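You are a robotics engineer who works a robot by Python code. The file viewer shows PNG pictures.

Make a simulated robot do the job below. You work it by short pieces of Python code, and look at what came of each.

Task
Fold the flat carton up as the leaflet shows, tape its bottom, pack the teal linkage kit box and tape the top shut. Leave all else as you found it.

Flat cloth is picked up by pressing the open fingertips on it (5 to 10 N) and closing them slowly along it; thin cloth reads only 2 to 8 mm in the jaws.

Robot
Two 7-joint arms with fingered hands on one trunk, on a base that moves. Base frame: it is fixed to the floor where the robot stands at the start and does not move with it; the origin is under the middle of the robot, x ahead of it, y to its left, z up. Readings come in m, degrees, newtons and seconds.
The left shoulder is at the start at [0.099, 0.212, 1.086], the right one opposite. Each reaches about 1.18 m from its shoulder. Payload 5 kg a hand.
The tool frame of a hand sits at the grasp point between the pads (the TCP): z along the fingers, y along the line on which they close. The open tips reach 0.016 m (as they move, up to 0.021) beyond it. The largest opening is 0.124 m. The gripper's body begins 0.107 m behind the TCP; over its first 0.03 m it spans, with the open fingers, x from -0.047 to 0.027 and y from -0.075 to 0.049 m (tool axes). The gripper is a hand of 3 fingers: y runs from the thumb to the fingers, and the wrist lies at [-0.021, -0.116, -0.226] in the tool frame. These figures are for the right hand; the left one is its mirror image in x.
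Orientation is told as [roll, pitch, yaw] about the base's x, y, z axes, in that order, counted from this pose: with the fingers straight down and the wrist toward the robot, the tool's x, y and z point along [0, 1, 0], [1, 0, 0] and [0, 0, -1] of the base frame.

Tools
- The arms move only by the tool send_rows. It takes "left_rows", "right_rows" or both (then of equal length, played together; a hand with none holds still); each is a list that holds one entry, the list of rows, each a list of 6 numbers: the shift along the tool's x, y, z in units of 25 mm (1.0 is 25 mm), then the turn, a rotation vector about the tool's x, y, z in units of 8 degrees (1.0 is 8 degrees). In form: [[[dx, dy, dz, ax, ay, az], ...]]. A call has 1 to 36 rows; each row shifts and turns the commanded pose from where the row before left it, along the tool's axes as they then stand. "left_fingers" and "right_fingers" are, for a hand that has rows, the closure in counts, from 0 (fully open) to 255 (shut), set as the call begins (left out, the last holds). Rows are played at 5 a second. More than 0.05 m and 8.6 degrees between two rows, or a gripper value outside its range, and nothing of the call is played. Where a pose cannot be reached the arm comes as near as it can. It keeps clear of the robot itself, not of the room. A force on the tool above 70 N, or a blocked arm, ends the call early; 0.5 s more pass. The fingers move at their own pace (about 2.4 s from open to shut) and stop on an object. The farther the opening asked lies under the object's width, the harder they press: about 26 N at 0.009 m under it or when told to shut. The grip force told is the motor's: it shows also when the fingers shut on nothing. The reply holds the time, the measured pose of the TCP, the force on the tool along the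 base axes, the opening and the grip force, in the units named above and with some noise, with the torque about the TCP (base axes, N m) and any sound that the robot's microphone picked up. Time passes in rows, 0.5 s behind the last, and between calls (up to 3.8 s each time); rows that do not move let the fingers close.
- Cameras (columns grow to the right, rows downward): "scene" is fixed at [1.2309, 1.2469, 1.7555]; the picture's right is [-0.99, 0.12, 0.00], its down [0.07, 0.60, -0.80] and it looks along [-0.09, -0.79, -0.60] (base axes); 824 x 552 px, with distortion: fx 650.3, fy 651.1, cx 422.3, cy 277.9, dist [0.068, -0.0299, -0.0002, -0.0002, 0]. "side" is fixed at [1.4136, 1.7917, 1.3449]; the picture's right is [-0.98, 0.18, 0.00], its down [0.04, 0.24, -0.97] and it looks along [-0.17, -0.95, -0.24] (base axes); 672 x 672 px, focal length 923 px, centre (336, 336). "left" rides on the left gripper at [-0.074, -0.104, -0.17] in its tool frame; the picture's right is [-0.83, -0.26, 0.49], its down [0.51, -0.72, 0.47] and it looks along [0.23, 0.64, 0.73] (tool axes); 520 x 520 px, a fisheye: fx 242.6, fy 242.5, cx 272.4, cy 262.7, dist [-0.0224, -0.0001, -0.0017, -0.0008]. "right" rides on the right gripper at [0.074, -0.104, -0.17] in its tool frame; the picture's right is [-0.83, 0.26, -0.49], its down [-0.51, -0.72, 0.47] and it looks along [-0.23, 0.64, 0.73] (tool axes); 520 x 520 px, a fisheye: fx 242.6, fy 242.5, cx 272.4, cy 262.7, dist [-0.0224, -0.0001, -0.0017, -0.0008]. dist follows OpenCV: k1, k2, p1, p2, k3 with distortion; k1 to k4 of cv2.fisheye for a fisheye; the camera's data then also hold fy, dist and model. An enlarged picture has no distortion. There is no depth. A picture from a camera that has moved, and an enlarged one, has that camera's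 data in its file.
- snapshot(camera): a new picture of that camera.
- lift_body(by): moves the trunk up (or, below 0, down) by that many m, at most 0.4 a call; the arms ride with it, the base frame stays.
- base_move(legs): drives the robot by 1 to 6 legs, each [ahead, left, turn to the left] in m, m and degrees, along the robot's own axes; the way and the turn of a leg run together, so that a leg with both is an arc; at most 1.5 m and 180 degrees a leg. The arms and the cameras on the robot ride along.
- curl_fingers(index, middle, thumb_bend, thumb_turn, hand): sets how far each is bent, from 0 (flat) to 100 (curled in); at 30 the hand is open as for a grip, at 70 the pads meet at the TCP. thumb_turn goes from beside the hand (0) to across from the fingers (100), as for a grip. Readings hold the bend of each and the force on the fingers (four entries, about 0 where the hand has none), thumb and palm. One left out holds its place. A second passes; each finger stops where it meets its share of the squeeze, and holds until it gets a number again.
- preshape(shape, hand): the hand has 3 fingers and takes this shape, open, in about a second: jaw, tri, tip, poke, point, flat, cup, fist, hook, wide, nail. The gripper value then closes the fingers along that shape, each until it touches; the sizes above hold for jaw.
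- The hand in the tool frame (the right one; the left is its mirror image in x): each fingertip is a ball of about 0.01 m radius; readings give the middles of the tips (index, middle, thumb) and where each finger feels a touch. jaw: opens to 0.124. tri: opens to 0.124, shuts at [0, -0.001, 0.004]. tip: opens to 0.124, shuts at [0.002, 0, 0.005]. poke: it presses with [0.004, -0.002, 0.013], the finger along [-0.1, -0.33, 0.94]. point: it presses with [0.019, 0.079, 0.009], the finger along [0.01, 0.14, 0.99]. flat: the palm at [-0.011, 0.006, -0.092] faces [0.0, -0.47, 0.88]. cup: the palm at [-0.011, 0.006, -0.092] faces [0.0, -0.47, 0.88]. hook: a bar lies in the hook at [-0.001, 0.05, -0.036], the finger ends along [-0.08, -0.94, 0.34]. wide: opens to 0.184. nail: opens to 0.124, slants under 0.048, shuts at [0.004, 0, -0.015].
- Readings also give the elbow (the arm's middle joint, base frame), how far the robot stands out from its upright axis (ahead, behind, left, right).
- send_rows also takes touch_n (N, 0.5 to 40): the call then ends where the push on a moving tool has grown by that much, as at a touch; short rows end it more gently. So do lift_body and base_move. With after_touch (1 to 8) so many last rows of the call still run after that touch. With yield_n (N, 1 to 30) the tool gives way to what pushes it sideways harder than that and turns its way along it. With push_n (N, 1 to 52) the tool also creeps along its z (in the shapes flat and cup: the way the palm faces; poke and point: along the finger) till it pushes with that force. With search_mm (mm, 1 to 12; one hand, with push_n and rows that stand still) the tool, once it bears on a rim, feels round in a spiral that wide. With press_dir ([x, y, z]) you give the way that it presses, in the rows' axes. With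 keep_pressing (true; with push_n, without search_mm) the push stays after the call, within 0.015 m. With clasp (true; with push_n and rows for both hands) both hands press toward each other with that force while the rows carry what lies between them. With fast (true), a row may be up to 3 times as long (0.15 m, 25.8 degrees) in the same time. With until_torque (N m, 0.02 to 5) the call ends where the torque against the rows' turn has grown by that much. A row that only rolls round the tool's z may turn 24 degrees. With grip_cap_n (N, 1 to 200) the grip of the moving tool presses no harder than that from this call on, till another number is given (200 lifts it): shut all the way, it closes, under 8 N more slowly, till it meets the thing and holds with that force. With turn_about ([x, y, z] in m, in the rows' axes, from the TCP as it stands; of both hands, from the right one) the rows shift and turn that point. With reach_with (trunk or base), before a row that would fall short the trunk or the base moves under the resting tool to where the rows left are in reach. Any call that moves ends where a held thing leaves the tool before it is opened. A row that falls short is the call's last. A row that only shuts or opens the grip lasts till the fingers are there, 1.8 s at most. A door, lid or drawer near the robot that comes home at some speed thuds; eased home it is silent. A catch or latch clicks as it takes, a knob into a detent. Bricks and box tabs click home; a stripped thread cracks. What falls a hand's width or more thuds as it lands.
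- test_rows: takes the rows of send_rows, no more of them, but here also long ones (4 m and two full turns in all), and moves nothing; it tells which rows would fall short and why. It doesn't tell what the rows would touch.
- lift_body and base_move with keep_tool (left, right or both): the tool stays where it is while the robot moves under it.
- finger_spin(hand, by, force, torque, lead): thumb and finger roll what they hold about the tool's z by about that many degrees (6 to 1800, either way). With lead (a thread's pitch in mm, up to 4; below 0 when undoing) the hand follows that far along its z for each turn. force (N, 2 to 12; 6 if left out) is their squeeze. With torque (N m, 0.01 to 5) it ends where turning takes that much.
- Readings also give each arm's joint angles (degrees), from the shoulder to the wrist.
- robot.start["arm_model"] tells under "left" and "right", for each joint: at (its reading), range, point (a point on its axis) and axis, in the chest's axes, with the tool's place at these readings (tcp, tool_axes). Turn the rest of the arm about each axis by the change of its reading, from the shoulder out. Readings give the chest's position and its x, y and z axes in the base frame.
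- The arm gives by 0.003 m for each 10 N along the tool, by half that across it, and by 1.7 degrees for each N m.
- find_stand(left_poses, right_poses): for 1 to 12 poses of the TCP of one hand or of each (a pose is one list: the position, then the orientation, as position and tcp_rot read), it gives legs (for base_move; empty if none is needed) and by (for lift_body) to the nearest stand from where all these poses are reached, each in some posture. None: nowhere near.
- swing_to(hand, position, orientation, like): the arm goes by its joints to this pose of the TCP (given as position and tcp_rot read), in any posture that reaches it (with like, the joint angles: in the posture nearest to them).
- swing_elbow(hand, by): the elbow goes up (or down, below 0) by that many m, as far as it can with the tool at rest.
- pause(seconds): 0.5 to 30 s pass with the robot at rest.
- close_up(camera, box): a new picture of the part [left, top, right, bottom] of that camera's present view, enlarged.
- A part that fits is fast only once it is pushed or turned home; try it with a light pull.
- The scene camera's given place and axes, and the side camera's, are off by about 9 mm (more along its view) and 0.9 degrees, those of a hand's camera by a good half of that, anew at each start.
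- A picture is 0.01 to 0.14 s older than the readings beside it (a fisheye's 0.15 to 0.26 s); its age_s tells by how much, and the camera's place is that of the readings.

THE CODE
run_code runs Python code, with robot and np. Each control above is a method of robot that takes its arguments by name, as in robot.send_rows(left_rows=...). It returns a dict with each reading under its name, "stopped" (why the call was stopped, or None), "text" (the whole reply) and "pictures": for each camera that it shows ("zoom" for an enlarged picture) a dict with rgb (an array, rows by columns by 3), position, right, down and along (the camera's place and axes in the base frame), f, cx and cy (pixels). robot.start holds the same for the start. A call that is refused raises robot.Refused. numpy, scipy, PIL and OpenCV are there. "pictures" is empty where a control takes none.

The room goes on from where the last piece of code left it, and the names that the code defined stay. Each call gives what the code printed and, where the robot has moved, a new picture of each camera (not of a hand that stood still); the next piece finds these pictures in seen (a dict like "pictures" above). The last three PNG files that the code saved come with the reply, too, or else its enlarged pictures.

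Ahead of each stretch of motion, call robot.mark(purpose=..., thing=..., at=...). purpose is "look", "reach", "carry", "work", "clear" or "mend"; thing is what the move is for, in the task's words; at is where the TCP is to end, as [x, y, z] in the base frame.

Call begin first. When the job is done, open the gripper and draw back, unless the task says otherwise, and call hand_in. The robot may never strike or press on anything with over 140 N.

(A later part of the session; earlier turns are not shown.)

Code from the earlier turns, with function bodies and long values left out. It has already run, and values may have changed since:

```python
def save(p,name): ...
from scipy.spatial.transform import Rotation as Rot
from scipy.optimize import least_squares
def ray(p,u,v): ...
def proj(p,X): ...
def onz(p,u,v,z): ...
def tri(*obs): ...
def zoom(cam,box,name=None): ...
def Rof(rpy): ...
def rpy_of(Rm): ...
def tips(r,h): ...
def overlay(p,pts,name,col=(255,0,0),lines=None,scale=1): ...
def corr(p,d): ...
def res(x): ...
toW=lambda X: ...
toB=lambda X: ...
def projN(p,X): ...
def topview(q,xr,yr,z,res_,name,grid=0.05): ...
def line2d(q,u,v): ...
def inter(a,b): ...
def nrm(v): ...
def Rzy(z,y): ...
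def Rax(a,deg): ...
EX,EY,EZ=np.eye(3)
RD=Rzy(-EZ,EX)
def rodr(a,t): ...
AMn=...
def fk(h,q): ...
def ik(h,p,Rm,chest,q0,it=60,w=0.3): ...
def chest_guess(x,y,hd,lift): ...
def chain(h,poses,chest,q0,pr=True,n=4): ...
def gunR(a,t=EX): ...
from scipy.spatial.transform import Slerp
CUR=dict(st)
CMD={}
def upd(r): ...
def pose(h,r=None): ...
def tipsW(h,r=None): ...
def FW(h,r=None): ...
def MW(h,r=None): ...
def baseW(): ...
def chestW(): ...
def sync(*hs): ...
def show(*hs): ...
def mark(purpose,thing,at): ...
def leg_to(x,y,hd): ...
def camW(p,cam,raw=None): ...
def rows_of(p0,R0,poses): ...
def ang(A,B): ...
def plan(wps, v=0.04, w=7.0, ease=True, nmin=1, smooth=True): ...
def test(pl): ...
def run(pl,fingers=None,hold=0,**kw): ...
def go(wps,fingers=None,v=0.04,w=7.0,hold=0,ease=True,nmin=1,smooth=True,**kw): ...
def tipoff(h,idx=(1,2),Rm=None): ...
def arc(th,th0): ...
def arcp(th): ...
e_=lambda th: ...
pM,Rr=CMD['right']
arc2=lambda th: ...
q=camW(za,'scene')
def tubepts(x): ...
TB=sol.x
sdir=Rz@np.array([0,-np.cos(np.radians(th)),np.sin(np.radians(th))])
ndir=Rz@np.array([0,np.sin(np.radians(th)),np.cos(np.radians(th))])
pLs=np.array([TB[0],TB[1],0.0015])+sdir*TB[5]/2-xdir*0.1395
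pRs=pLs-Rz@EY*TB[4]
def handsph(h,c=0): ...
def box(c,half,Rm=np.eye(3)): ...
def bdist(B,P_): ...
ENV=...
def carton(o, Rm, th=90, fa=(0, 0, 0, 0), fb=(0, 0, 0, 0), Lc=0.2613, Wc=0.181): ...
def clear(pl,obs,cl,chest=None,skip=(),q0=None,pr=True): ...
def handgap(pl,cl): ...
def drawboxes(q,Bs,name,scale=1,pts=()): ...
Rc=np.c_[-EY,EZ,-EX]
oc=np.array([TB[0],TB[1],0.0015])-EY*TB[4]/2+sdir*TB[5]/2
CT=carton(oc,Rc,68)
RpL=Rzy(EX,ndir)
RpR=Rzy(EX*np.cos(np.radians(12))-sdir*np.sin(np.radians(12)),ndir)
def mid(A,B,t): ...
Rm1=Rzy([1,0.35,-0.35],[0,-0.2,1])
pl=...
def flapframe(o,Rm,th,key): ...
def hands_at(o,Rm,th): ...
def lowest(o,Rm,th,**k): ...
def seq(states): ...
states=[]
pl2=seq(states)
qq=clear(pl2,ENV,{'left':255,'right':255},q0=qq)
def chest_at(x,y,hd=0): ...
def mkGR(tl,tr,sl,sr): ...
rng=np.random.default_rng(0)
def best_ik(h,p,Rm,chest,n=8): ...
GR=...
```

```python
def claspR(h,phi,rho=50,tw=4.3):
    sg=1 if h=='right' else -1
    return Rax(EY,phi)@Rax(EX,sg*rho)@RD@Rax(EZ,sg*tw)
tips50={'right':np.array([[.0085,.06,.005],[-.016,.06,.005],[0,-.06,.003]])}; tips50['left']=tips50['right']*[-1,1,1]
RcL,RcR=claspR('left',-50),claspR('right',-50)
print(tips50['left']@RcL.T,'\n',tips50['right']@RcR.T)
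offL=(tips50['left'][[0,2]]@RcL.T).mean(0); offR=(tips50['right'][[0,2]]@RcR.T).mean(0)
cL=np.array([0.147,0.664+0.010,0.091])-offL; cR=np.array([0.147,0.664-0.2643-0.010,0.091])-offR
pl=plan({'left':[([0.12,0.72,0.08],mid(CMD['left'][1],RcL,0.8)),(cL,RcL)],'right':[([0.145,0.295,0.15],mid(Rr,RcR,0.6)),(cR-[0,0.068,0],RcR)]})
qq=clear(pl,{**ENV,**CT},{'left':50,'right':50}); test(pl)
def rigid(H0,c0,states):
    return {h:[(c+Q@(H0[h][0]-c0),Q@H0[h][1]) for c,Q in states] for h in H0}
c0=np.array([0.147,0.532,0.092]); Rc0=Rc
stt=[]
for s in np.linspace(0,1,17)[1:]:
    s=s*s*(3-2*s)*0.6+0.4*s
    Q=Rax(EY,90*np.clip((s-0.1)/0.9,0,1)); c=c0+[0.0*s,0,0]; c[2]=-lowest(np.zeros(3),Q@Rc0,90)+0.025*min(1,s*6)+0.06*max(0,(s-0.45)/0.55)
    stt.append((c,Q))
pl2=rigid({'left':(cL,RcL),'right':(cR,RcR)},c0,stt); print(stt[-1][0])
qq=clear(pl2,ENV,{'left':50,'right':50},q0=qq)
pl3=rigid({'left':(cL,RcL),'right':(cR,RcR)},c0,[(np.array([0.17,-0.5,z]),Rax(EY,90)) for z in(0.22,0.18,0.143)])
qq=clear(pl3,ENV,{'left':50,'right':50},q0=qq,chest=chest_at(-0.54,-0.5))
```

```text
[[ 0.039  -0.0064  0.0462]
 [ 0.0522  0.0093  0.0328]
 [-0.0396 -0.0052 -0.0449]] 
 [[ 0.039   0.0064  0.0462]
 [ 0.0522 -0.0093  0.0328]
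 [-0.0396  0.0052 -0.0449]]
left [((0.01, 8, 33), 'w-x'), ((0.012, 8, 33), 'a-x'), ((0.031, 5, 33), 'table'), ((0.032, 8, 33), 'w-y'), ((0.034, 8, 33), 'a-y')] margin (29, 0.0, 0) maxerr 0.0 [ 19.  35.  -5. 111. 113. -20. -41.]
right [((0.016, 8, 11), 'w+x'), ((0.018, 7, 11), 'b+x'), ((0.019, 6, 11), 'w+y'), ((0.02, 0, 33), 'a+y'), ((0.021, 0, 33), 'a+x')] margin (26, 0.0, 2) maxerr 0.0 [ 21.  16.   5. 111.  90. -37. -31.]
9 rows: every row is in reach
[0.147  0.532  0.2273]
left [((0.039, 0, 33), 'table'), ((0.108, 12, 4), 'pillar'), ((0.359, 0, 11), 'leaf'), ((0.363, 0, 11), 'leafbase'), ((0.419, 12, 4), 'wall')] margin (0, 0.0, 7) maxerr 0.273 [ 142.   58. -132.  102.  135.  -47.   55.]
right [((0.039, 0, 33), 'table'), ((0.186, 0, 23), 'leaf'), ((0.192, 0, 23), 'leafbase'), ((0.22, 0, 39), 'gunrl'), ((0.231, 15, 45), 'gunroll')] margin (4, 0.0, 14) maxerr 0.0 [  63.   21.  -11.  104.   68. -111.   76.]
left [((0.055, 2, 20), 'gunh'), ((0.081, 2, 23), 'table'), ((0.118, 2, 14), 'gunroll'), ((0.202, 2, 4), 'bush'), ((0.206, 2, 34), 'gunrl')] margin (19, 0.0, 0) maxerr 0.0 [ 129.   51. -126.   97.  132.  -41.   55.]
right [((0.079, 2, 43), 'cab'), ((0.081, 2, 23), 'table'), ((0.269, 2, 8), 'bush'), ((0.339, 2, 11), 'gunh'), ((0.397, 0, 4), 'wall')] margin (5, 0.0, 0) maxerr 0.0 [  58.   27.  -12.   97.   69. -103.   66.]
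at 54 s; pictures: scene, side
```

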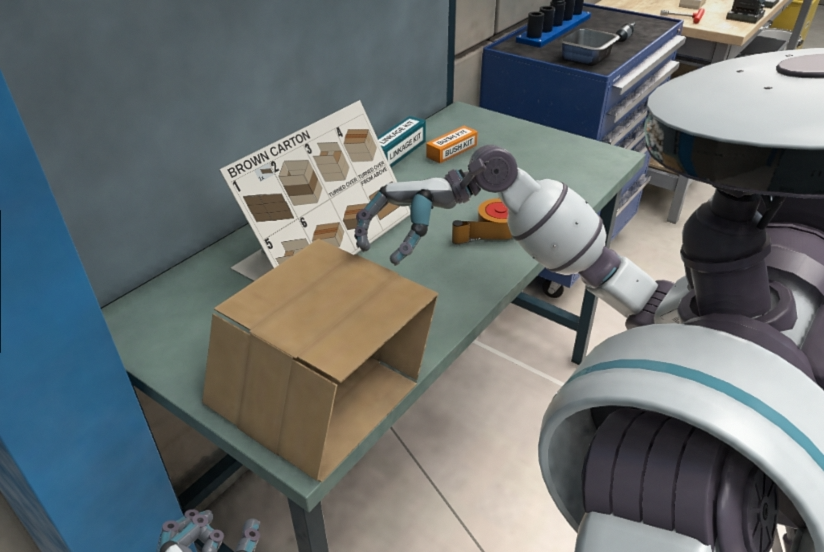

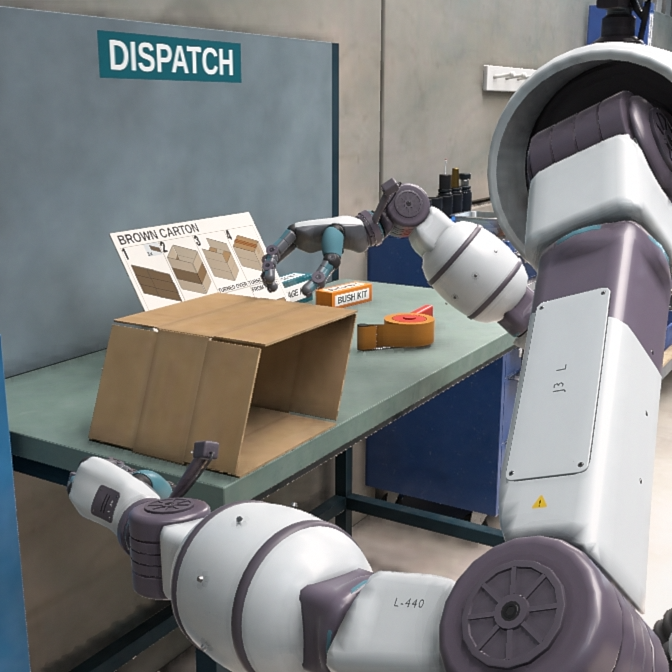

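```python
full={h:pl[h][1::2]+[pl[h][-1]]+[{'left':(cL,RcL),'right':(cR,RcR)}[h]]+pl2[h] for h in pl}
r=robot.test_rows(**{h+'_rows':[rows_of(*CMD[h],full[h])] for h in full}); print(r['text']); print([k for k in r])
q=CUR['left_joint angles']
for p,Rm in full['left']:
    q,err,pts,mg=ik('left',p,Rm,chestW(),q,it=20,w=0.3); print(np.round(q),round(err,3),np.round(pts[3],2))
```

```text
every row is in reach
left fingertips at the last pose, as now bent (base frame): [[1.505, 0.551, 1.122], [1.467, 0.53, 1.045], [1.428, 0.549, 1.101]]
right fingertips at the last pose, as now bent (base frame): [[1.279, 0.301, 1.055], [1.259, 0.299, 1.042], [1.236, 0.335, 1.099]]
['stopped', 'text', 'every row is in reach', 'left fingertips at the last pose, as now bent (base frame)', 'right fingertips at the last pose, as now bent (base frame)', 'pictures']
[  1.  47.   3. 115. 121. -13. -16.] 0.0 [-0.55  1.05  0.12]
[  8.  40.   2. 114. 112. -18. -21.] 0.0 [-0.53  1.    0.07]
[ 15.  32.   3. 112. 107. -25. -31.] 0.0 [-0.49  0.95  0.02]
[ 18.  28.   1. 111. 103. -27. -35.] 0.0 [-0.47  0.92  0.01]
[ 19.  26.   2. 111. 101. -28. -35.] 0.0 [-0.46  0.91  0.  ]
[ 19.  25.   3. 111. 100. -30. -35.] 0.0 [-0.46  0.9  -0.  ]
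[ 19.  25.   3. 111.  99. -30. -33.] 0.0 [-0.46  0.9  -0.01]
[ 20.  24.   4. 112.  97. -31. -32.] 0.0 [-0.46  0.9  -0.01]
[ 20.  28.   2. 114.  91. -29. -20.] 0.0 [-0.45  0.92  0.01]
[ 22.  33.   0. 117.  78. -30.   0.] 0.0 [-0.44  0.96  0.03]
[ 24.  36.  -0. 119.  69. -36.  16.] 0.0 [-0.42  0.97  0.04]
[ 28.  37.  -0. 120.  65. -44.  28.] 0.0 [-0.4   0.98  0.05]
[ 32.  39.  -1. 121.  64. -52.  37.] 0.0 [-0.38  1.    0.07]
[ 36.  41.  -3. 120.  65. -59.  45.] 0.0 [-0.35  1.01  0.09]
[ 42.  44.  -6. 119.  68. -66.  52.] 0.0 [-0.32  1.02  0.11]
[ 48.  47. -10. 117.  72. -71.  58.] 0.0 [-0.3   1.04  0.14]
[ 53.  49. -15. 114.  76. -76.  62.] 0.0 [-0.28  1.05  0.17]
[ 58.  50. -20. 111.  81. -79.  66.] 0.0 [-0.26  1.05  0.19]
[ 63.  52. -25. 108.  85. -81.  69.] 0.0 [-0.25  1.06  0.21]
[ 67.  53. -29. 106.  89. -83.  71.] 0.0 [-0.23  1.06  0.23]
[ 70.  53. -34. 103.  93. -84.  72.] 0.0 [-0.23  1.07  0.25]
[ 73.  54. -38. 102.  96. -84.  73.] 0.0 [-0.22  1.07  0.26]
at 54 s; pictures: scene, side
```

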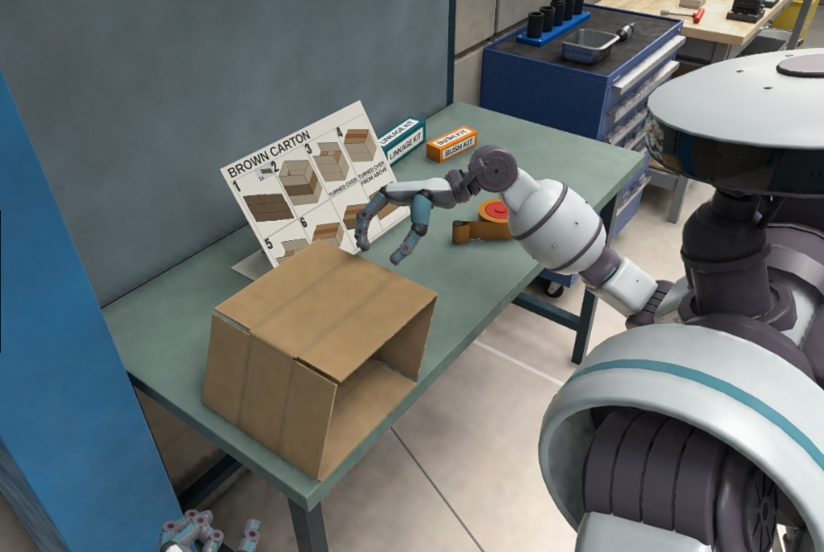

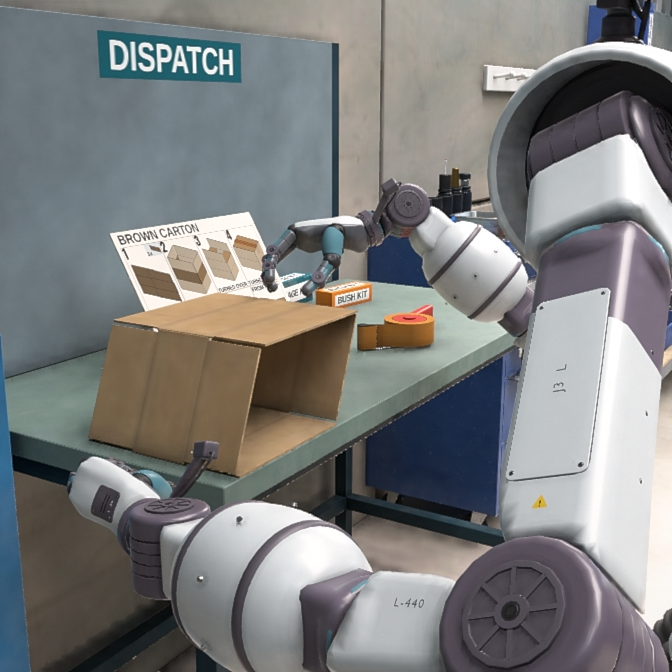

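```python
sync()
pl=plan({'left':[([0.12,0.72,0.08],mid(CMD['left'][1],RcL,0.8)),(cL,RcL)],'right':[([0.145,0.295,0.15],mid(Rr,RcR,0.6)),(cR-[0,0.068,0],RcR)]},v=0.025,w=6)
mark('reach','carton',cR)
run(pl,fingers={'left':50,'right':50}); 
print(tipsW('left'),tipsW('right'))
mark('work','carton',cR)
r=go({'right':[(cR-[0,0.003,0],RcR)]},v=0.008,hold=2,touch_n=8); show(); print(tipsW('left'),tipsW('right'),CUR.get('left_touch'),CUR.get('right_touch'))
```

```text
[[0.1854 0.6756 0.1381]
 [0.1995 0.6919 0.1244]
 [0.1076 0.6752 0.0463]] [[0.186  0.3221 0.1364]
 [0.1998 0.3058 0.122 ]
 [0.1079 0.3202 0.0449]]
t 60.0 stopped: None
left p [0.1475 0.6826 0.0922] z [ 0.49 -0.77 -0.41] y [0.69 0.05 0.73] F [-0.1  1.3  0.5] M [ 0.06  0.02 -0.08] w 0.1011 g 0.1 ff [0.1, 0.0, 0.0, 0.1, 1.4, 0.0] q [ 19.  37.  -6. 111. 117. -18. -44.]
right p [0.1499 0.3814 0.0903] z [ 0.5   0.76 -0.41] y [ 0.69 -0.05  0.73] F [ 0.7 -0.7  0.4] M [ 0.02 -0.04 -0.06] w 0.0985 g 0.1 ff [1.6, 0.0, 0.0, 0.0, 0.4, 0.0] q [ 22.  13.  -1. 113.  81. -33. -27.]
[[0.1854 0.6761 0.1378]
 [0.1993 0.6925 0.1242]
 [0.1072 0.6758 0.0464]] [[0.188  0.3882 0.1366]
 [0.2014 0.3722 0.1219]
 [0.1093 0.3867 0.0451]] [None, None, [-0.0038, -0.0692, 0.0138]] [[0.0145, 0.0648, 0.0142], None, None]
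at 60 s; pictures: scene, right, left, side
```

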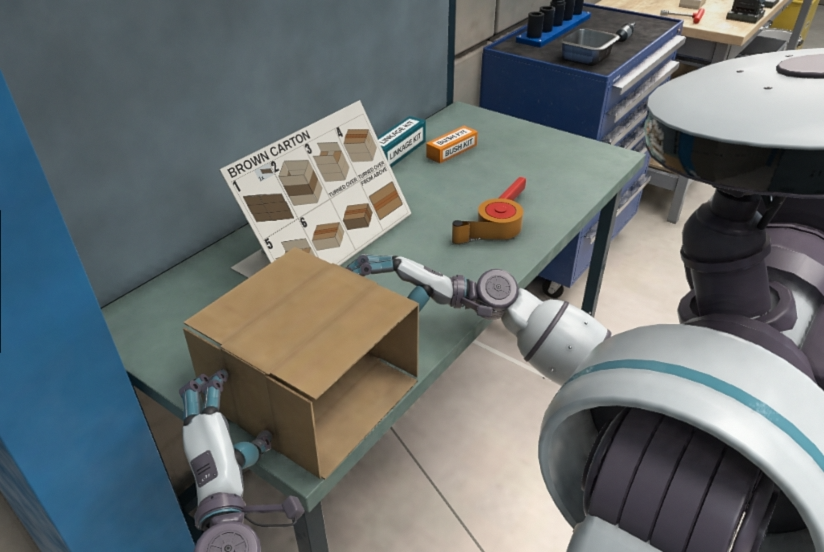

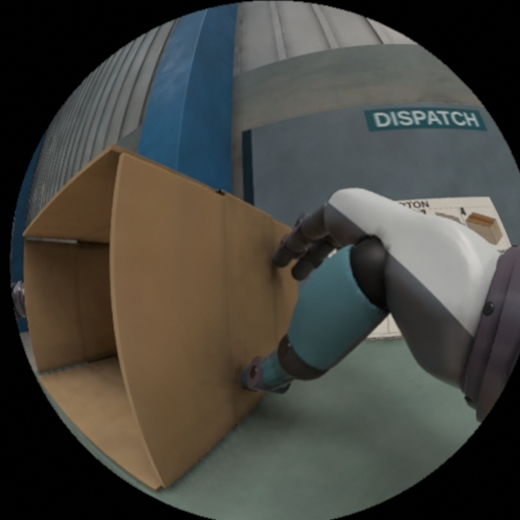

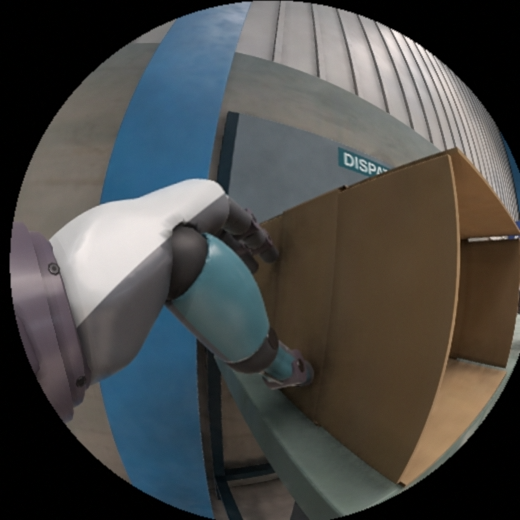

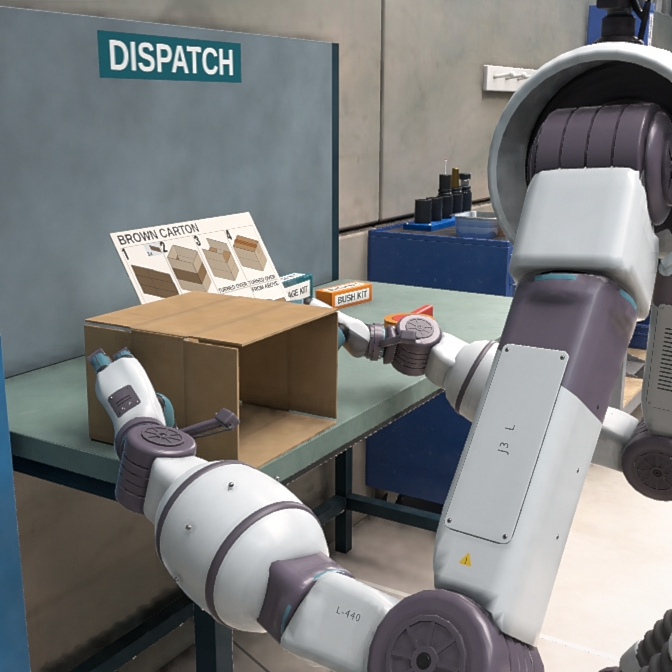

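```python
sync()
mark('carry','carton',CMD['right'][0]+[0,0,0.02])
pl={h:[CMD[h]]*5+[(CMD[h][0]+[0,0,dz],CMD[h][1]) for dz in(0.003,0.009,0.016,0.02,0.02)] for h in('left','right')}
r=run(pl,clasp=True,push_n=7); show(); print(tipsW('left'),tipsW('right'),CUR.get('left_touch'),CUR.get('right_touch')); print(CUR['text'].split('\n')[-2:])
```

```text
t 62.5 stopped: None
left p [0.1475 0.6815 0.1115] z [ 0.5  -0.76 -0.41] y [0.68 0.05 0.73] F [-0.4  7.   0.5] M [ 0.08 -0.03 -0.04] w 0.0977 g 0.0 ff [2.4, 0.0, 0.0, 0.0, 4.1, 0.0] q [ 20.  40.  -7. 113. 116. -15. -41.]
right p [0.1487 0.3812 0.1089] z [ 0.5   0.76 -0.42] y [ 0.69 -0.05  0.73] F [ 0.2 -6.2 -1.1] M [-0.09 -0.    0.03] w 0.1011 g 3.1 ff [4.8, 0.0, 0.0, 0.0, 3.9, 0.0] q [ 23.  13.  -1. 115.  77. -33. -22.]
[[0.1868 0.6757 0.1575]
 [0.1992 0.6913 0.1438]
 [0.1075 0.6761 0.066 ]] [[0.1866 0.3869 0.152 ]
 [0.2003 0.3721 0.1405]
 [0.1137 0.3846 0.063 ]] [[-0.0133, 0.0651, 0.0146], None, [-0.0047, -0.0692, 0.0146]] [[0.0125, 0.0628, 0.0147], None, [0.0008, -0.0673, 0.015]]
['chest position: [0.8447, 0.8117, 1.2895]', 'chest axes: [[0.6771, -0.621, -0.3948], [0.6759, 0.737, 0.0], [0.2909, -0.2669, 0.9188]]']
at 62 s; pictures: scene, right, left, side
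```

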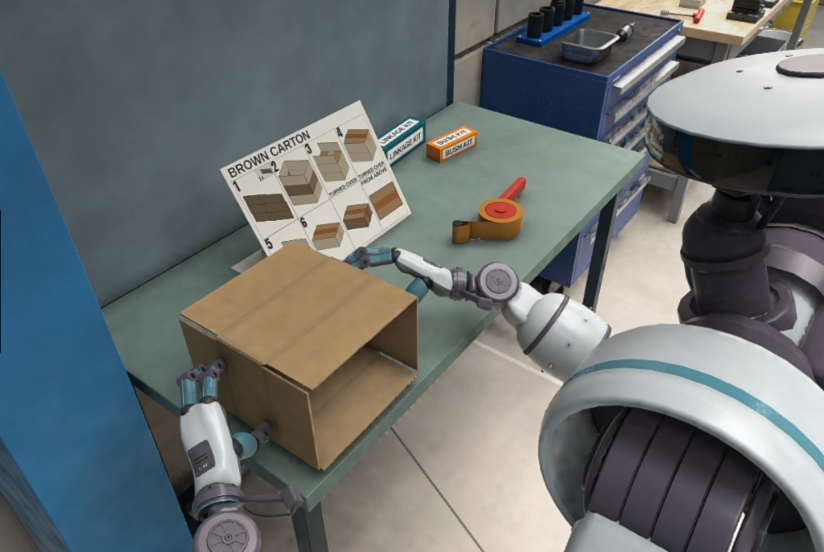

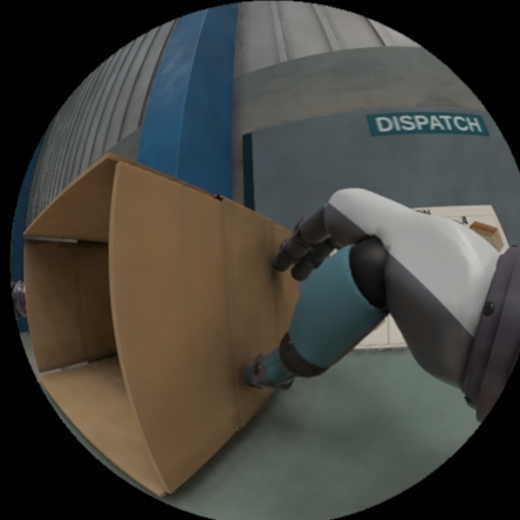

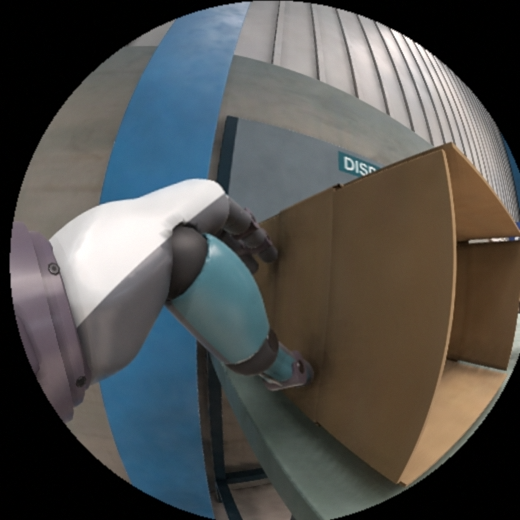

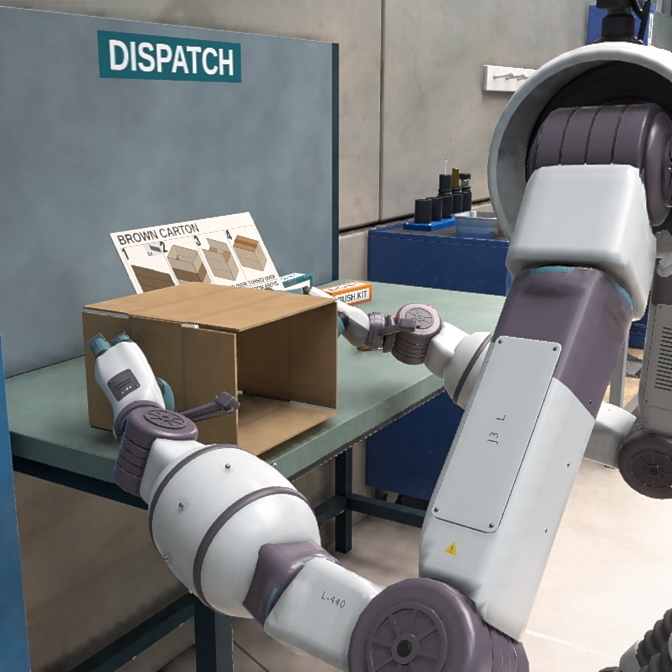

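```python
H0={h:CMD[h] for h in('left','right')}; c0=np.array([0.147,0.531,0.110])
stt=[]
for s in np.linspace(0,1,19)[1:]:
    s=s*s*(3-2*s)*0.6+0.4*s
    Q=Rax(EY,90*s); c=c0.copy(); c[2]=max(c0[2]+0.12*min(1,s*1.25),-lowest(np.zeros(3),Q@Rc,90)+0.018)
    stt.append((c,Q))
pl=rigid(H0,c0,stt)
print(np.round([c[2]+lowest(np.zeros(3),Q@Rc,90) for c,Q in stt],3))
mark('carry','carton',pl['right'][-1][0])
r=run(pl,hold=2,clasp=True,push_n=7); show(); print(tipsW('left'),tipsW('right'),CUR.get('left_touch'),CUR.get('right_touch'))
```

```text
[0.018 0.018 0.018 0.018 0.018 0.018 0.018 0.018 0.019 0.027 0.037 0.048 0.061 0.069 0.074 0.079 0.084 0.088]
STOPPED stopped in row 8 (right hand): the held thing left the tool; the commanded pose is now the measured one
t 64.6 stopped: stopped in row 8 (right hand): the held thing left the tool; the commanded pose is now the measured one
left p [0.0488 0.6739 0.015 ] z [ 0.13 -0.8  -0.59] y [0.99 0.1  0.1 ] F [ 1.8  4.  14. ] M [ 0.24 -0.89  0.2 ] w 0.0997 g 0.1 ff [0.8, 14.8, 0.0, 0.1, 0.0, 0.0] q [ 67.  76. -83. 122. 148.  12. -22.]
right p [0.1487 0.3832 0.1668] z [ 0.23  0.77 -0.6 ] y [ 0.95 -0.04  0.31] F [-0.4 -1.2 -2.4] M [ 0.01 -0.    0.09] w 0.1009 g 0.1 ff [0.1, 0.1, 0.0, 0.0, 0.8, 0.0] q [ 34.  13.   0. 122.  49. -66.  27.]
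[[ 0.106   0.6696  0.0254]
 [ 0.1103  0.6842  0.0085]
 [-0.0116  0.6647  0.0069]] [[0.2044 0.3901 0.1887]
 [0.2092 0.3746 0.1696]
 [0.0923 0.3892 0.1454]] [[-0.0138, 0.0641, 0.0146], [0.0168, 0.062, 0.0159], None] [None, None, [0.004, -0.0697, 0.0129]]
at 65 s; pictures: scene, right, left, side
```

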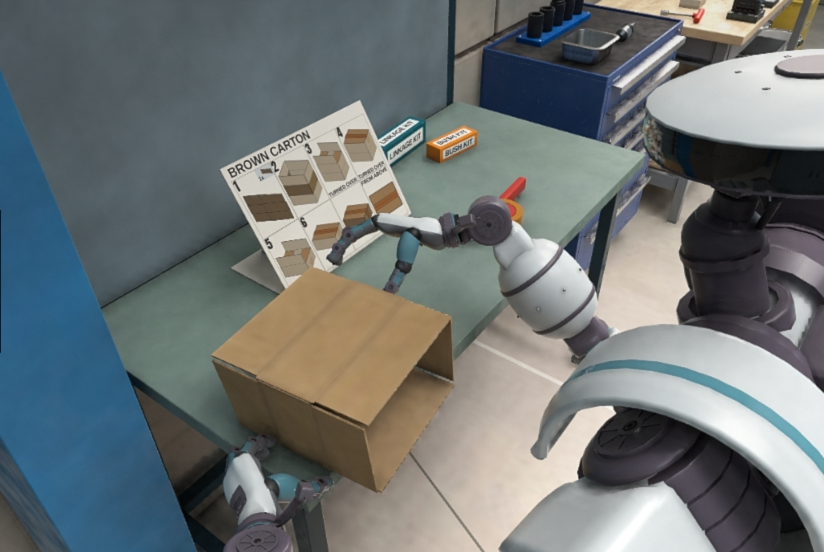

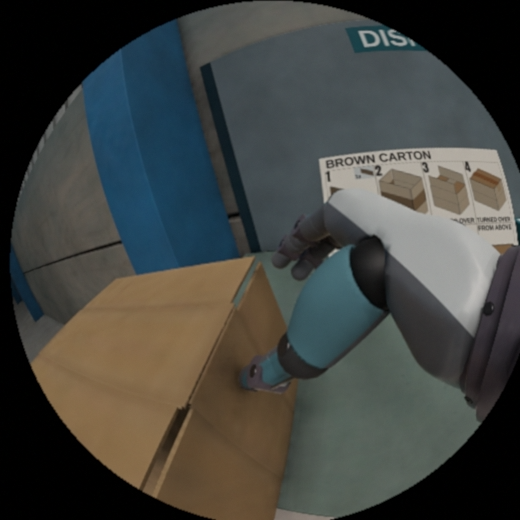

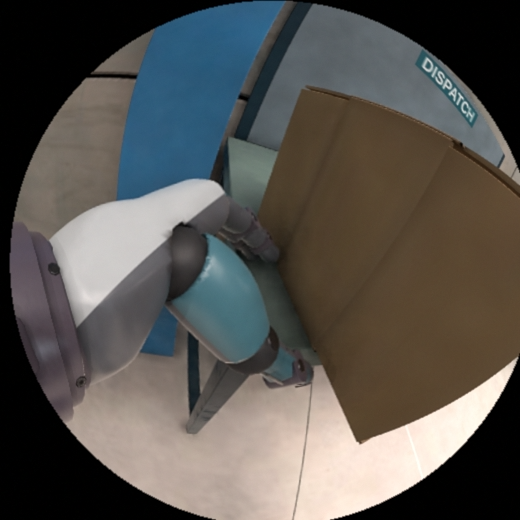

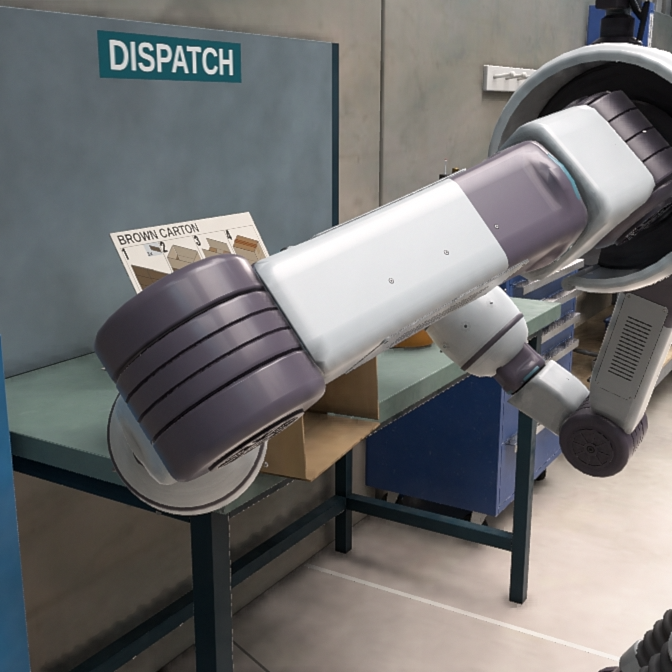

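```python
print(CUR['text'])
za=zoom('scene',[180,230,480,510],'a.png')
print(toW(CUR['left_elbow']),toW(CUR['right_elbow']))
```

```text
time_s: 64.6
left_position: [1.3737, 0.593, 0.8658]
left_tcp_rot: [-53.7, -5.5, -36.1]
left_force: [4.0, 1.8, 14.0]
left_moment: [-0.41, -0.82, 0.2]
left_grip_width: 0.0997
left_grasp_force: 0.1
left_shape: jaw
left_bend: [39.0, 37.0, 38.0, 98.0]
left_finger forces: [0.8, 14.8, 0.0, 0.1, 0.0, 0.0]
left_fingertips: [[-0.0098, 0.0573, 0.005], [0.0125, 0.0613, 0.0039], [-0.0002, -0.0615, 0.004]]
left_touch: [[-0.0138, 0.0641, 0.0146], [0.0168, 0.062, 0.0159], -]
left_joint angles: [67.2, 76.0, -82.9, 121.6, 147.9, 12.1, -21.6]
left_elbow: [1.3886, 1.2167, 1.176]
right_position: [1.2551, 0.3094, 1.0176]
right_tcp_rot: [51.0, -17.8, -44.2]
right_force: [-1.1, -0.6, -2.4]
right_moment: [0.01, -0.01, 0.09]
right_grip_width: 0.1009
right_grasp_force: 0.1
right_shape: jaw
right_bend: [38.0, 38.0, 37.0, 98.0]
right_finger forces: [0.1, 0.1, 0.0, 0.0, 0.8, 0.0]
right_fingertips: [[0.009, 0.0594, 0.0048], [-0.0161, 0.0588, 0.0054], [-0.0002, -0.0604, 0.0046]]
right_touch: [-, -, [0.004, -0.0697, 0.0129]]
right_joint angles: [34.1, 12.9, 0.5, 122.4, 48.8, -65.7, 26.8]
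right_elbow: [0.7321, 0.4826, 0.8305]
left joints allow a turn about the tool's z of: [10.0, 0.0]
right joints allow a turn about the tool's z of: [70.0, -210.0]
trunk travel left (down, up): [-0.473, 0.09]
robot x, y, heading: [0.8113, 0.8416, -42.6]
stands out: [0.768, 0.26, 0.749, 0.407]
chest position: [0.8425, 0.8125, 1.2883]
chest axes: [[0.6771, -0.6207, -0.3953], [0.676, 0.7369, 0.0007], [0.2909, -0.2676, 0.9186]]
stopped in row 8 (right hand): the held thing left the tool; the commanded pose is now the measured one
[-0.3547  1.1498  0.3252] [-0.3572  0.165  -0.0203]
at 65 s; pictures: a.png
```

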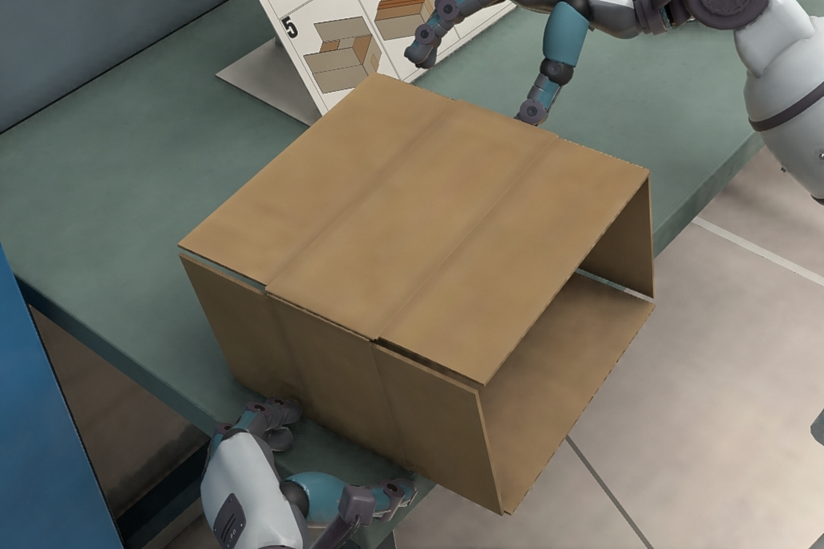

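```python
q=camW(za,'scene')
def corner(o,Rm,th,key,sd,tip=True,**k):
    c,hf,F=carton(o,Rm,th,**k)[key]; return c+F[:,0]*hf[0]*sd+F[:,2]*hf[2]*(1 if tip else -1)
def fitbox(obs,o0,R0,th0,fixed=(),**k):
    def un(x): return x[:3],Rot.from_rotvec(x[3:6]).as_matrix()@R0,x[6]
    def f(x):
        o,Rm,th=un(x); r=[]
        for qq_,key,sd,uv in obs: r+=list(projN(qq_,corner(o,Rm,th,key,sd,**k))-uv)
        for fn in fixed: r+=list(np.atleast_1d(fn(o,Rm,th)))
        return r
    s=least_squares(f,np.r_[o0,0,0,0,th0]); print('fit max px',np.abs(s.fun).max().round(1)); return un(s.x)
ob=[(q,'a-y',-1,(509,513)),(q,'a-y',1,(655,304)),(q,'a+y',-1,(484,387)),(q,'a+y',1,(650,171)),(q,'b+y',-1,(178,245)),(q,'b+y',1,(377,73))]
o1,R1,th1=fitbox(ob,np.array([0.05,0.52,0.09]),Rc,90,fixed=[lambda o,Rm,th:(lowest(o,Rm,th))/0.001])
print(o1,R1,th1,np.degrees(Rot.from_matrix(R1@Rc.T).as_rotvec()))
CT=carton(o1,R1,th1); drawboxes(q,CT.values(),'a.png',pts=list(tipsW('left'))+list(tipsW('right')))
for k in('a-y','b-y'): print(k,[corner(o1,R1,th1,k,s) for s in(-1,1)])
```

```text
fit max px 2.4
[0.0709 0.5238 0.0921] [[ 0.1145 -0.0011 -0.9934]
 [-0.9934  0.0099 -0.1145]
 [ 0.01    1.     -0.    ]] 96.05383098292002 [-0.5713 -0.0329  6.5754]
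a-y [array([-0.0838,  0.6229,  0.0009]), array([-0.0548,  0.3713,  0.0035])]
b-y [array([0.1989, 0.6555, 0.0009]), array([0.2279, 0.4039, 0.0035])]
at 65 s; pictures: a.png
```

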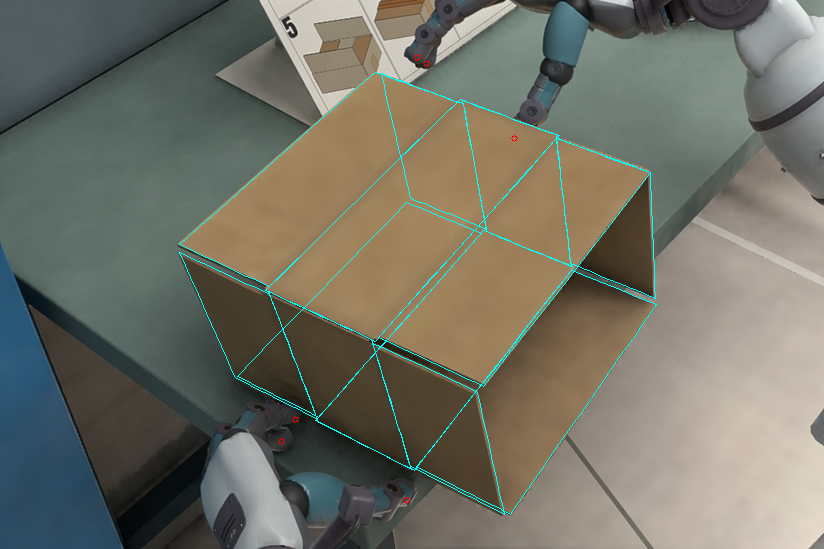

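```python
def track(h,poses,q0,chest=None,pr=True):
    q=np.array(q0,float); Q=[];E=[]
    for p,Rm in poses:
        q,err,pts,mg=ik(h,p,Rm,chest or chestW(),q,it=12,w=0.03); Q.append(q);E.append(err)
    Q=np.array(Q); st_=np.abs(np.diff(np.vstack([q0,Q]),axis=0)).max(); rg=AMn[h]['rg']
    if pr: print(h,'end',np.round(Q[-1]),'max step %.0f'%st_,'min|q6| %.0f'%np.abs(Q[:,5]).min(),'max err %.3f'%max(E),'margins',np.round(np.minimum(Q-rg[:,0],rg[:,1]-Q).min(0)))
    return Q
def swivel(h,p,Rm,q0,dz,chest=None,n=60):
    # follow the self-motion so that the elbow height changes by dz
    cp,C=chest or chestW(); q,_,pts,_=ik(h,p,Rm,(cp,C),q0,it=12,w=0); z0=pts[3][2]; out=[q]
    for k in range(400):
        P,Rt,pts,axs=fk(h,q); J=np.vstack([np.cross(axs,P-pts).T,0.3*axs.T]); nv=np.linalg.svd(J)[2][-1]
        ez=(C@np.cross(axs[:3],pts[3]-pts[:3]).T)[2]@nv[:3]; nv=nv*np.sign(ez*dz)
        q,err,pw,mg=ik(h,p,Rm,(cp,C),q+1.5*nv,it=3,w=0); out.append(q)
        if abs(pw[3][2]-z0)>=abs(dz) or mg<1: break
    return np.array(out),pw[3]
Rz1=Rax(EZ,6.6); c1=np.array([o1[0],o1[1]+0.0,0.092]); 
RL1,RR1=Rz1@RcL,Rz1@RcR
cL1=c1+Rz1@(np.array([0,0.1322+0.0125,0])-offL); cR1=c1+Rz1@(np.array([0,-0.1322-0.0125,0])-offR); print(cL1,cR1)
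preL=cL1+Rz1@[0,0.04,0.0]
qd,err,pts,mg=ik('left',preL,RL1,chestW(),[15,15,3,115,95,-35,-30],it=20,w=0); print(np.round(qd),err,pts[3])
def pitch_states(c0,R0c,yaw,dX,n=22,top=0.23):
    stt=[]
    for s in np.linspace(0,1,n+1)[1:]:
        s=s*s*(3-2*s)*0.6+0.4*s; s2=np.clip((s-0.08)/0.92,0,1)
        Q=Rax(EY,90*s2)@Rax(EZ,-yaw*min(1,s*2)); c=c0+[dX*s,0,0]
        c[2]=max(c0[2]+(top-c0[2])*min(1,s*1.25),-lowest(np.zeros(3),Q@R0c,90)+0.018*min(1,s*10)); stt.append((c,Q))
    return stt
stt=pitch_states(c1,Rz1@Rc,6.6,0.07)
pl2=rigid({'left':(cL1,RL1),'right':(cR1,RR1)},c1,stt)
for q0 in([15,15,3,115,95,-35,-30],[15,5,3,115,95,-35,-30],[15,25,3,115,95,-35,-30]):
    qd,err,pts,mg=ik('left',cL1,RL1,chestW(),q0,it=20,w=0); print(np.round(qd),pts[3]); track('left',pl2['left'],qd)
qr=track('right',[(cR1,RR1)],CUR['right_joint angles'])[-1]; track('right',pl2['right'],qr);
```

```text
[0.0539 0.6733 0.0913] [0.0885 0.3743 0.0913]
[  5.  18.  14. 123.  95. -31. -33.] 4.504305666697991e-16 [-0.5807  0.8545 -0.01  ]
[  6.  17.   9. 125.  89. -28. -29.] [-0.5752  0.8437 -0.0151]
left end [  61.   36.  -11.  103.   80. -106.   73.] max step 14 min|q6| 28 max err 0.000 margins [ 72.  40. 136.  15.  76.   9.  99.]
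[  6.  14.  11. 125.  87. -31. -30.] [-0.5733  0.8207 -0.0225]
left end [  61.   34.  -10.  103.   78. -107.   73.] max step 13 min|q6| 32 max err 0.000 margins [ 73.  37. 136.  15.  77.   8.  99.]
[  5.  20.   7. 125.  90. -24. -29.] [-0.5759  0.8694 -0.0055]
left end [  62.   38.  -13.  103.   81. -104.   74.] max step 16 min|q6| 25 max err 0.000 margins [ 71.  44. 134.  15.  74.  11.  98.]
right end [ 17.  18.  -1. 117.  92. -36. -31.] max step 58 min|q6| 36 max err 0.000 margins [ 83.  41. 146.  27.  72.  79. 141.]
right end [  63.   24.  -13.  104.   71. -110.   77.] max step 12 min|q6| 34 max err 0.000 margins [ 83.  41. 134.  16.  73.   5.  95.]
at 65 s; pictures: none, as the robot has not moved
```

```python
sync()
p0,R0_=CMD['left']
plA=plan({'left':[(p0+[0,0.004,0.008],R0_),(p0+[0.0,0.06,0.055],R0_)]},v=0.015)
Q=track('left',plA['left'],CUR['left_joint angles']); test(plA)
preL=cL1+Rz1@[0,0.055,0.0]
qd,err,pts,mg=ik('left',preL,RL1,chestW(),[6,14,11,125,87,-31,-30],it=20,w=0); print(np.round(qd))
cp,C=chestW(); path=[]
for s in np.linspace(0,1,12):
    P,Rt,pts,_=fk('left',Q[-1]*(1-s)+qd*s); path.append((C@P+cp,C@Rt)); print(path[-1][0],np.round(path[-1][1][:,2],2))
clear({'left':path},{**ENV,**CT},{'left':50},chest=False);
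```

```text
left end [ 71.  84. -81. 123. 146.   5. -16.] max step 2 min|q6| 5 max err 0.000 margins [ 97.  63.  62.  21.  13. 103. 150.]
8 rows: every row is in reach
[  5.  17.  17. 123.  96. -34. -34.]
[0.0488 0.7339 0.0699] [ 0.13 -0.8  -0.59]
[0.0515 0.6646 0.0886] [ 0.06 -0.83 -0.56]
[0.0497 0.606  0.1103] [ 0.02 -0.86 -0.52]
[0.0468 0.5605 0.1341] [-0.01 -0.88 -0.47]
[0.0456 0.53   0.158 ] [-0.   -0.9  -0.43]
[0.0477 0.5152 0.179 ] [ 0.03 -0.92 -0.39]
[0.0536 0.5164 0.1939] [ 0.09 -0.93 -0.35]
[0.0619 0.5332 0.1996] [ 0.17 -0.93 -0.32]
[0.07   0.5646 0.1933] [ 0.27 -0.91 -0.3 ]
[0.0739 0.609  0.1732] [ 0.38 -0.87 -0.31]
[0.0683 0.6645 0.1387] [ 0.49 -0.8  -0.35]
[0.0476 0.728  0.0913] [ 0.58 -0.7  -0.41]
left [((-0.021, 5, 26), 'a+y'), ((-0.021, 8, 26), 'w+y'), ((-0.019, 3, 25), 'w-x'), ((-0.017, 3, 25), 'a-x'), ((-0.014, 2, 15), 'b-x')] margin None maxerr None [ 67.  76. -83. 122. 148.  12. -22.]
at 65 s; pictures: scene, left, side
```

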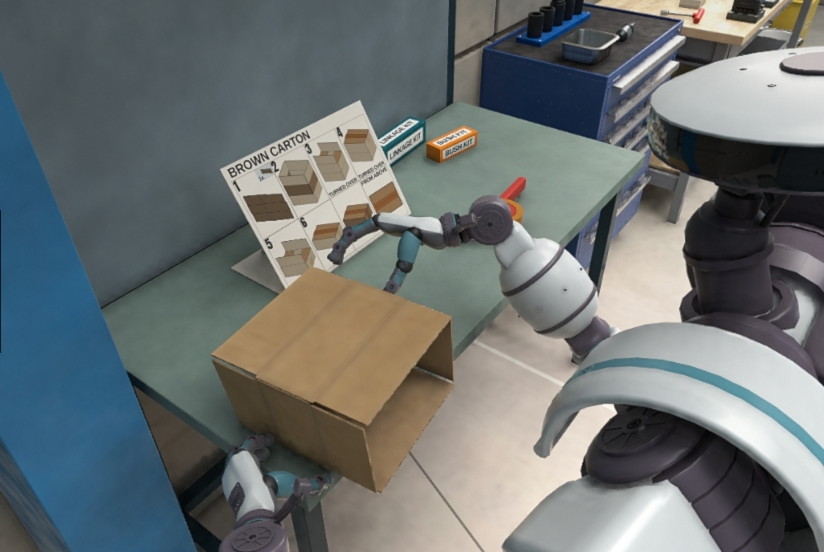

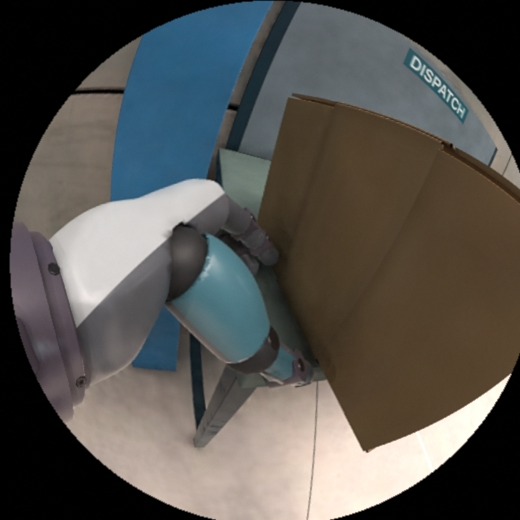

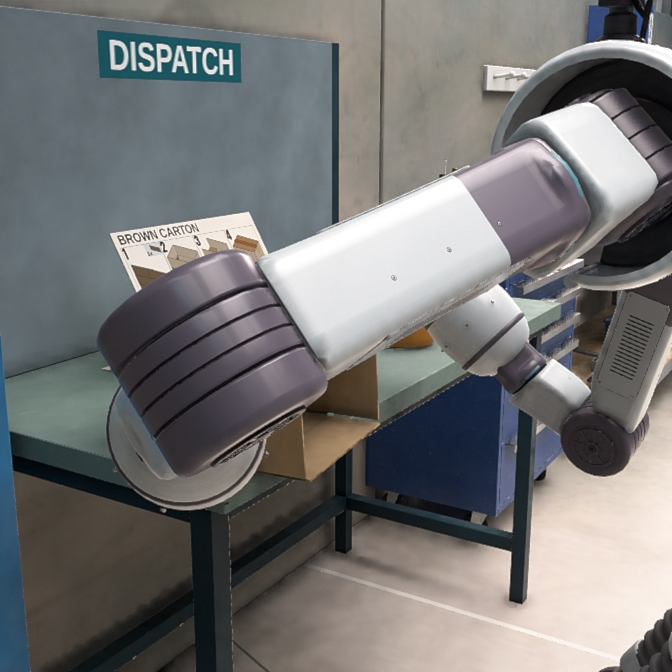

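```python
for rho,phi in[(35,0),(30,0),(35,-10),(35,10)]:
    RB=claspR('left',phi,rho,0); pB=np.array([0.05,0.745,0.09])
    plA=plan({'left':[(p0+[0,0.008,0.01],R0_),(pB,RB)]},v=0.015,w=4)
    print(rho,phi); Q=track('left',plA['left'],CUR['left_joint angles'])
    QS,el=swivel('left',pB,RB,Q[-1],-0.34); print('  swivel',np.round(QS[-1]),el,'q5 range',QS[:,4].min().round(),QS[:,4].max().round(),'q6',QS[:,5].max().round())
    sv=CMD['left']; CMD['left']=(pB,RB); plB=plan({'left':[(cL1+Rz1@[0,0.012,0],RL1)]},v=0.015,w=5); CMD['left']=sv
    Q2=track('left',plB['left'],QS[-1]); track('left',pl2['left'],Q2[-1])
```

```text
35 0
left end [ 159.   85. -147.  140.  164.   32.  -90.] max step 37 min|q6| 11 max err 0.636 margins [ 2. 59.  0.  1.  0. 80. 81.]
  swivel [ 159.   86. -147.  140.  164.   33.  -91.] [-0.4068  1.1712  0.4463] q5 range 164.0 164.0 q6 33.0
left end [  98.   74. -126.  124.   99.   54.   -2.] max step 23 min|q6| 17 max err 0.572 margins [11. 62.  0.  5.  0. 61. 84.]
left end [ 145.   57. -135.  103.  137.  -46.   54.] max step 25 min|q6| 3 max err 0.384 margins [  0.  68.   0.  15.   0.  61. 118.]
30 0
left end [ 161.   84. -147.  143.  164.   38.  -89.] max step 42 min|q6| 12 max err 0.600 margins [ 9. 59.  0.  1.  0. 77. 83.]
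  swivel [ 159.   85. -147.  143.  164.   38.  -89.] [-0.3983  1.1695  0.4561] q5 range 164.0 164.0 q6 38.0
left end [ 100.   73. -127.  124.   99.   55.   -2.] max step 18 min|q6| 20 max err 0.575 margins [10. 63.  0.  3.  0. 60. 85.]
left end [ 145.   57. -135.  103.  137.  -46.   54.] max step 25 min|q6| 3 max err 0.384 margins [  0.  68.   0.  15.   0.  60. 118.]
35 -10
left end [ 152.   85. -147.  133.  164.   21.  -73.] max step 21 min|q6| 12 max err 0.353 margins [18. 62.  0. 11.  0. 94. 99.]
  swivel [ 152.   84. -147.  133.  164.   21.  -72.] [-0.3935  1.169   0.4489] q5 range 164.0 164.0 q6 21.0
left end [  99.   74. -126.  124.   99.   55.   -2.] max step 16 min|q6| 17 max err 0.278 margins [ 20.  64.   0.  12.   0.  60. 110.]
left end [ 145.   57. -135.  103.  137.  -46.   54.] max step 25 min|q6| 3 max err 0.384 margins [  0.  68.   0.  15.   0.  61. 118.]
35 10
left end [ 167.   88. -147.  144.  164.   51.  -99.] max step 34 min|q6| 10 max err 0.799 margins [ 0. 59.  0.  0.  0. 64. 73.]
  swivel [ 166.   89. -147.  144.  164.   52.  -99.] [-0.422   1.1732  0.4368] q5 range 164.0 164.0 q6 52.0
left end [  98.   74. -125.  124.   99.   54.   -2.] max step 26 min|q6| 16 max err 0.734 margins [ 6. 59.  0.  0.  0. 61. 75.]
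left end [ 145.   57. -135.  103.  137.  -46.   54.] max step 25 min|q6| 3 max err 0.384 margins [  0.  68.   0.  15.   0.  61. 118.]
at 65 s; pictures: none, as the robot has not moved
```

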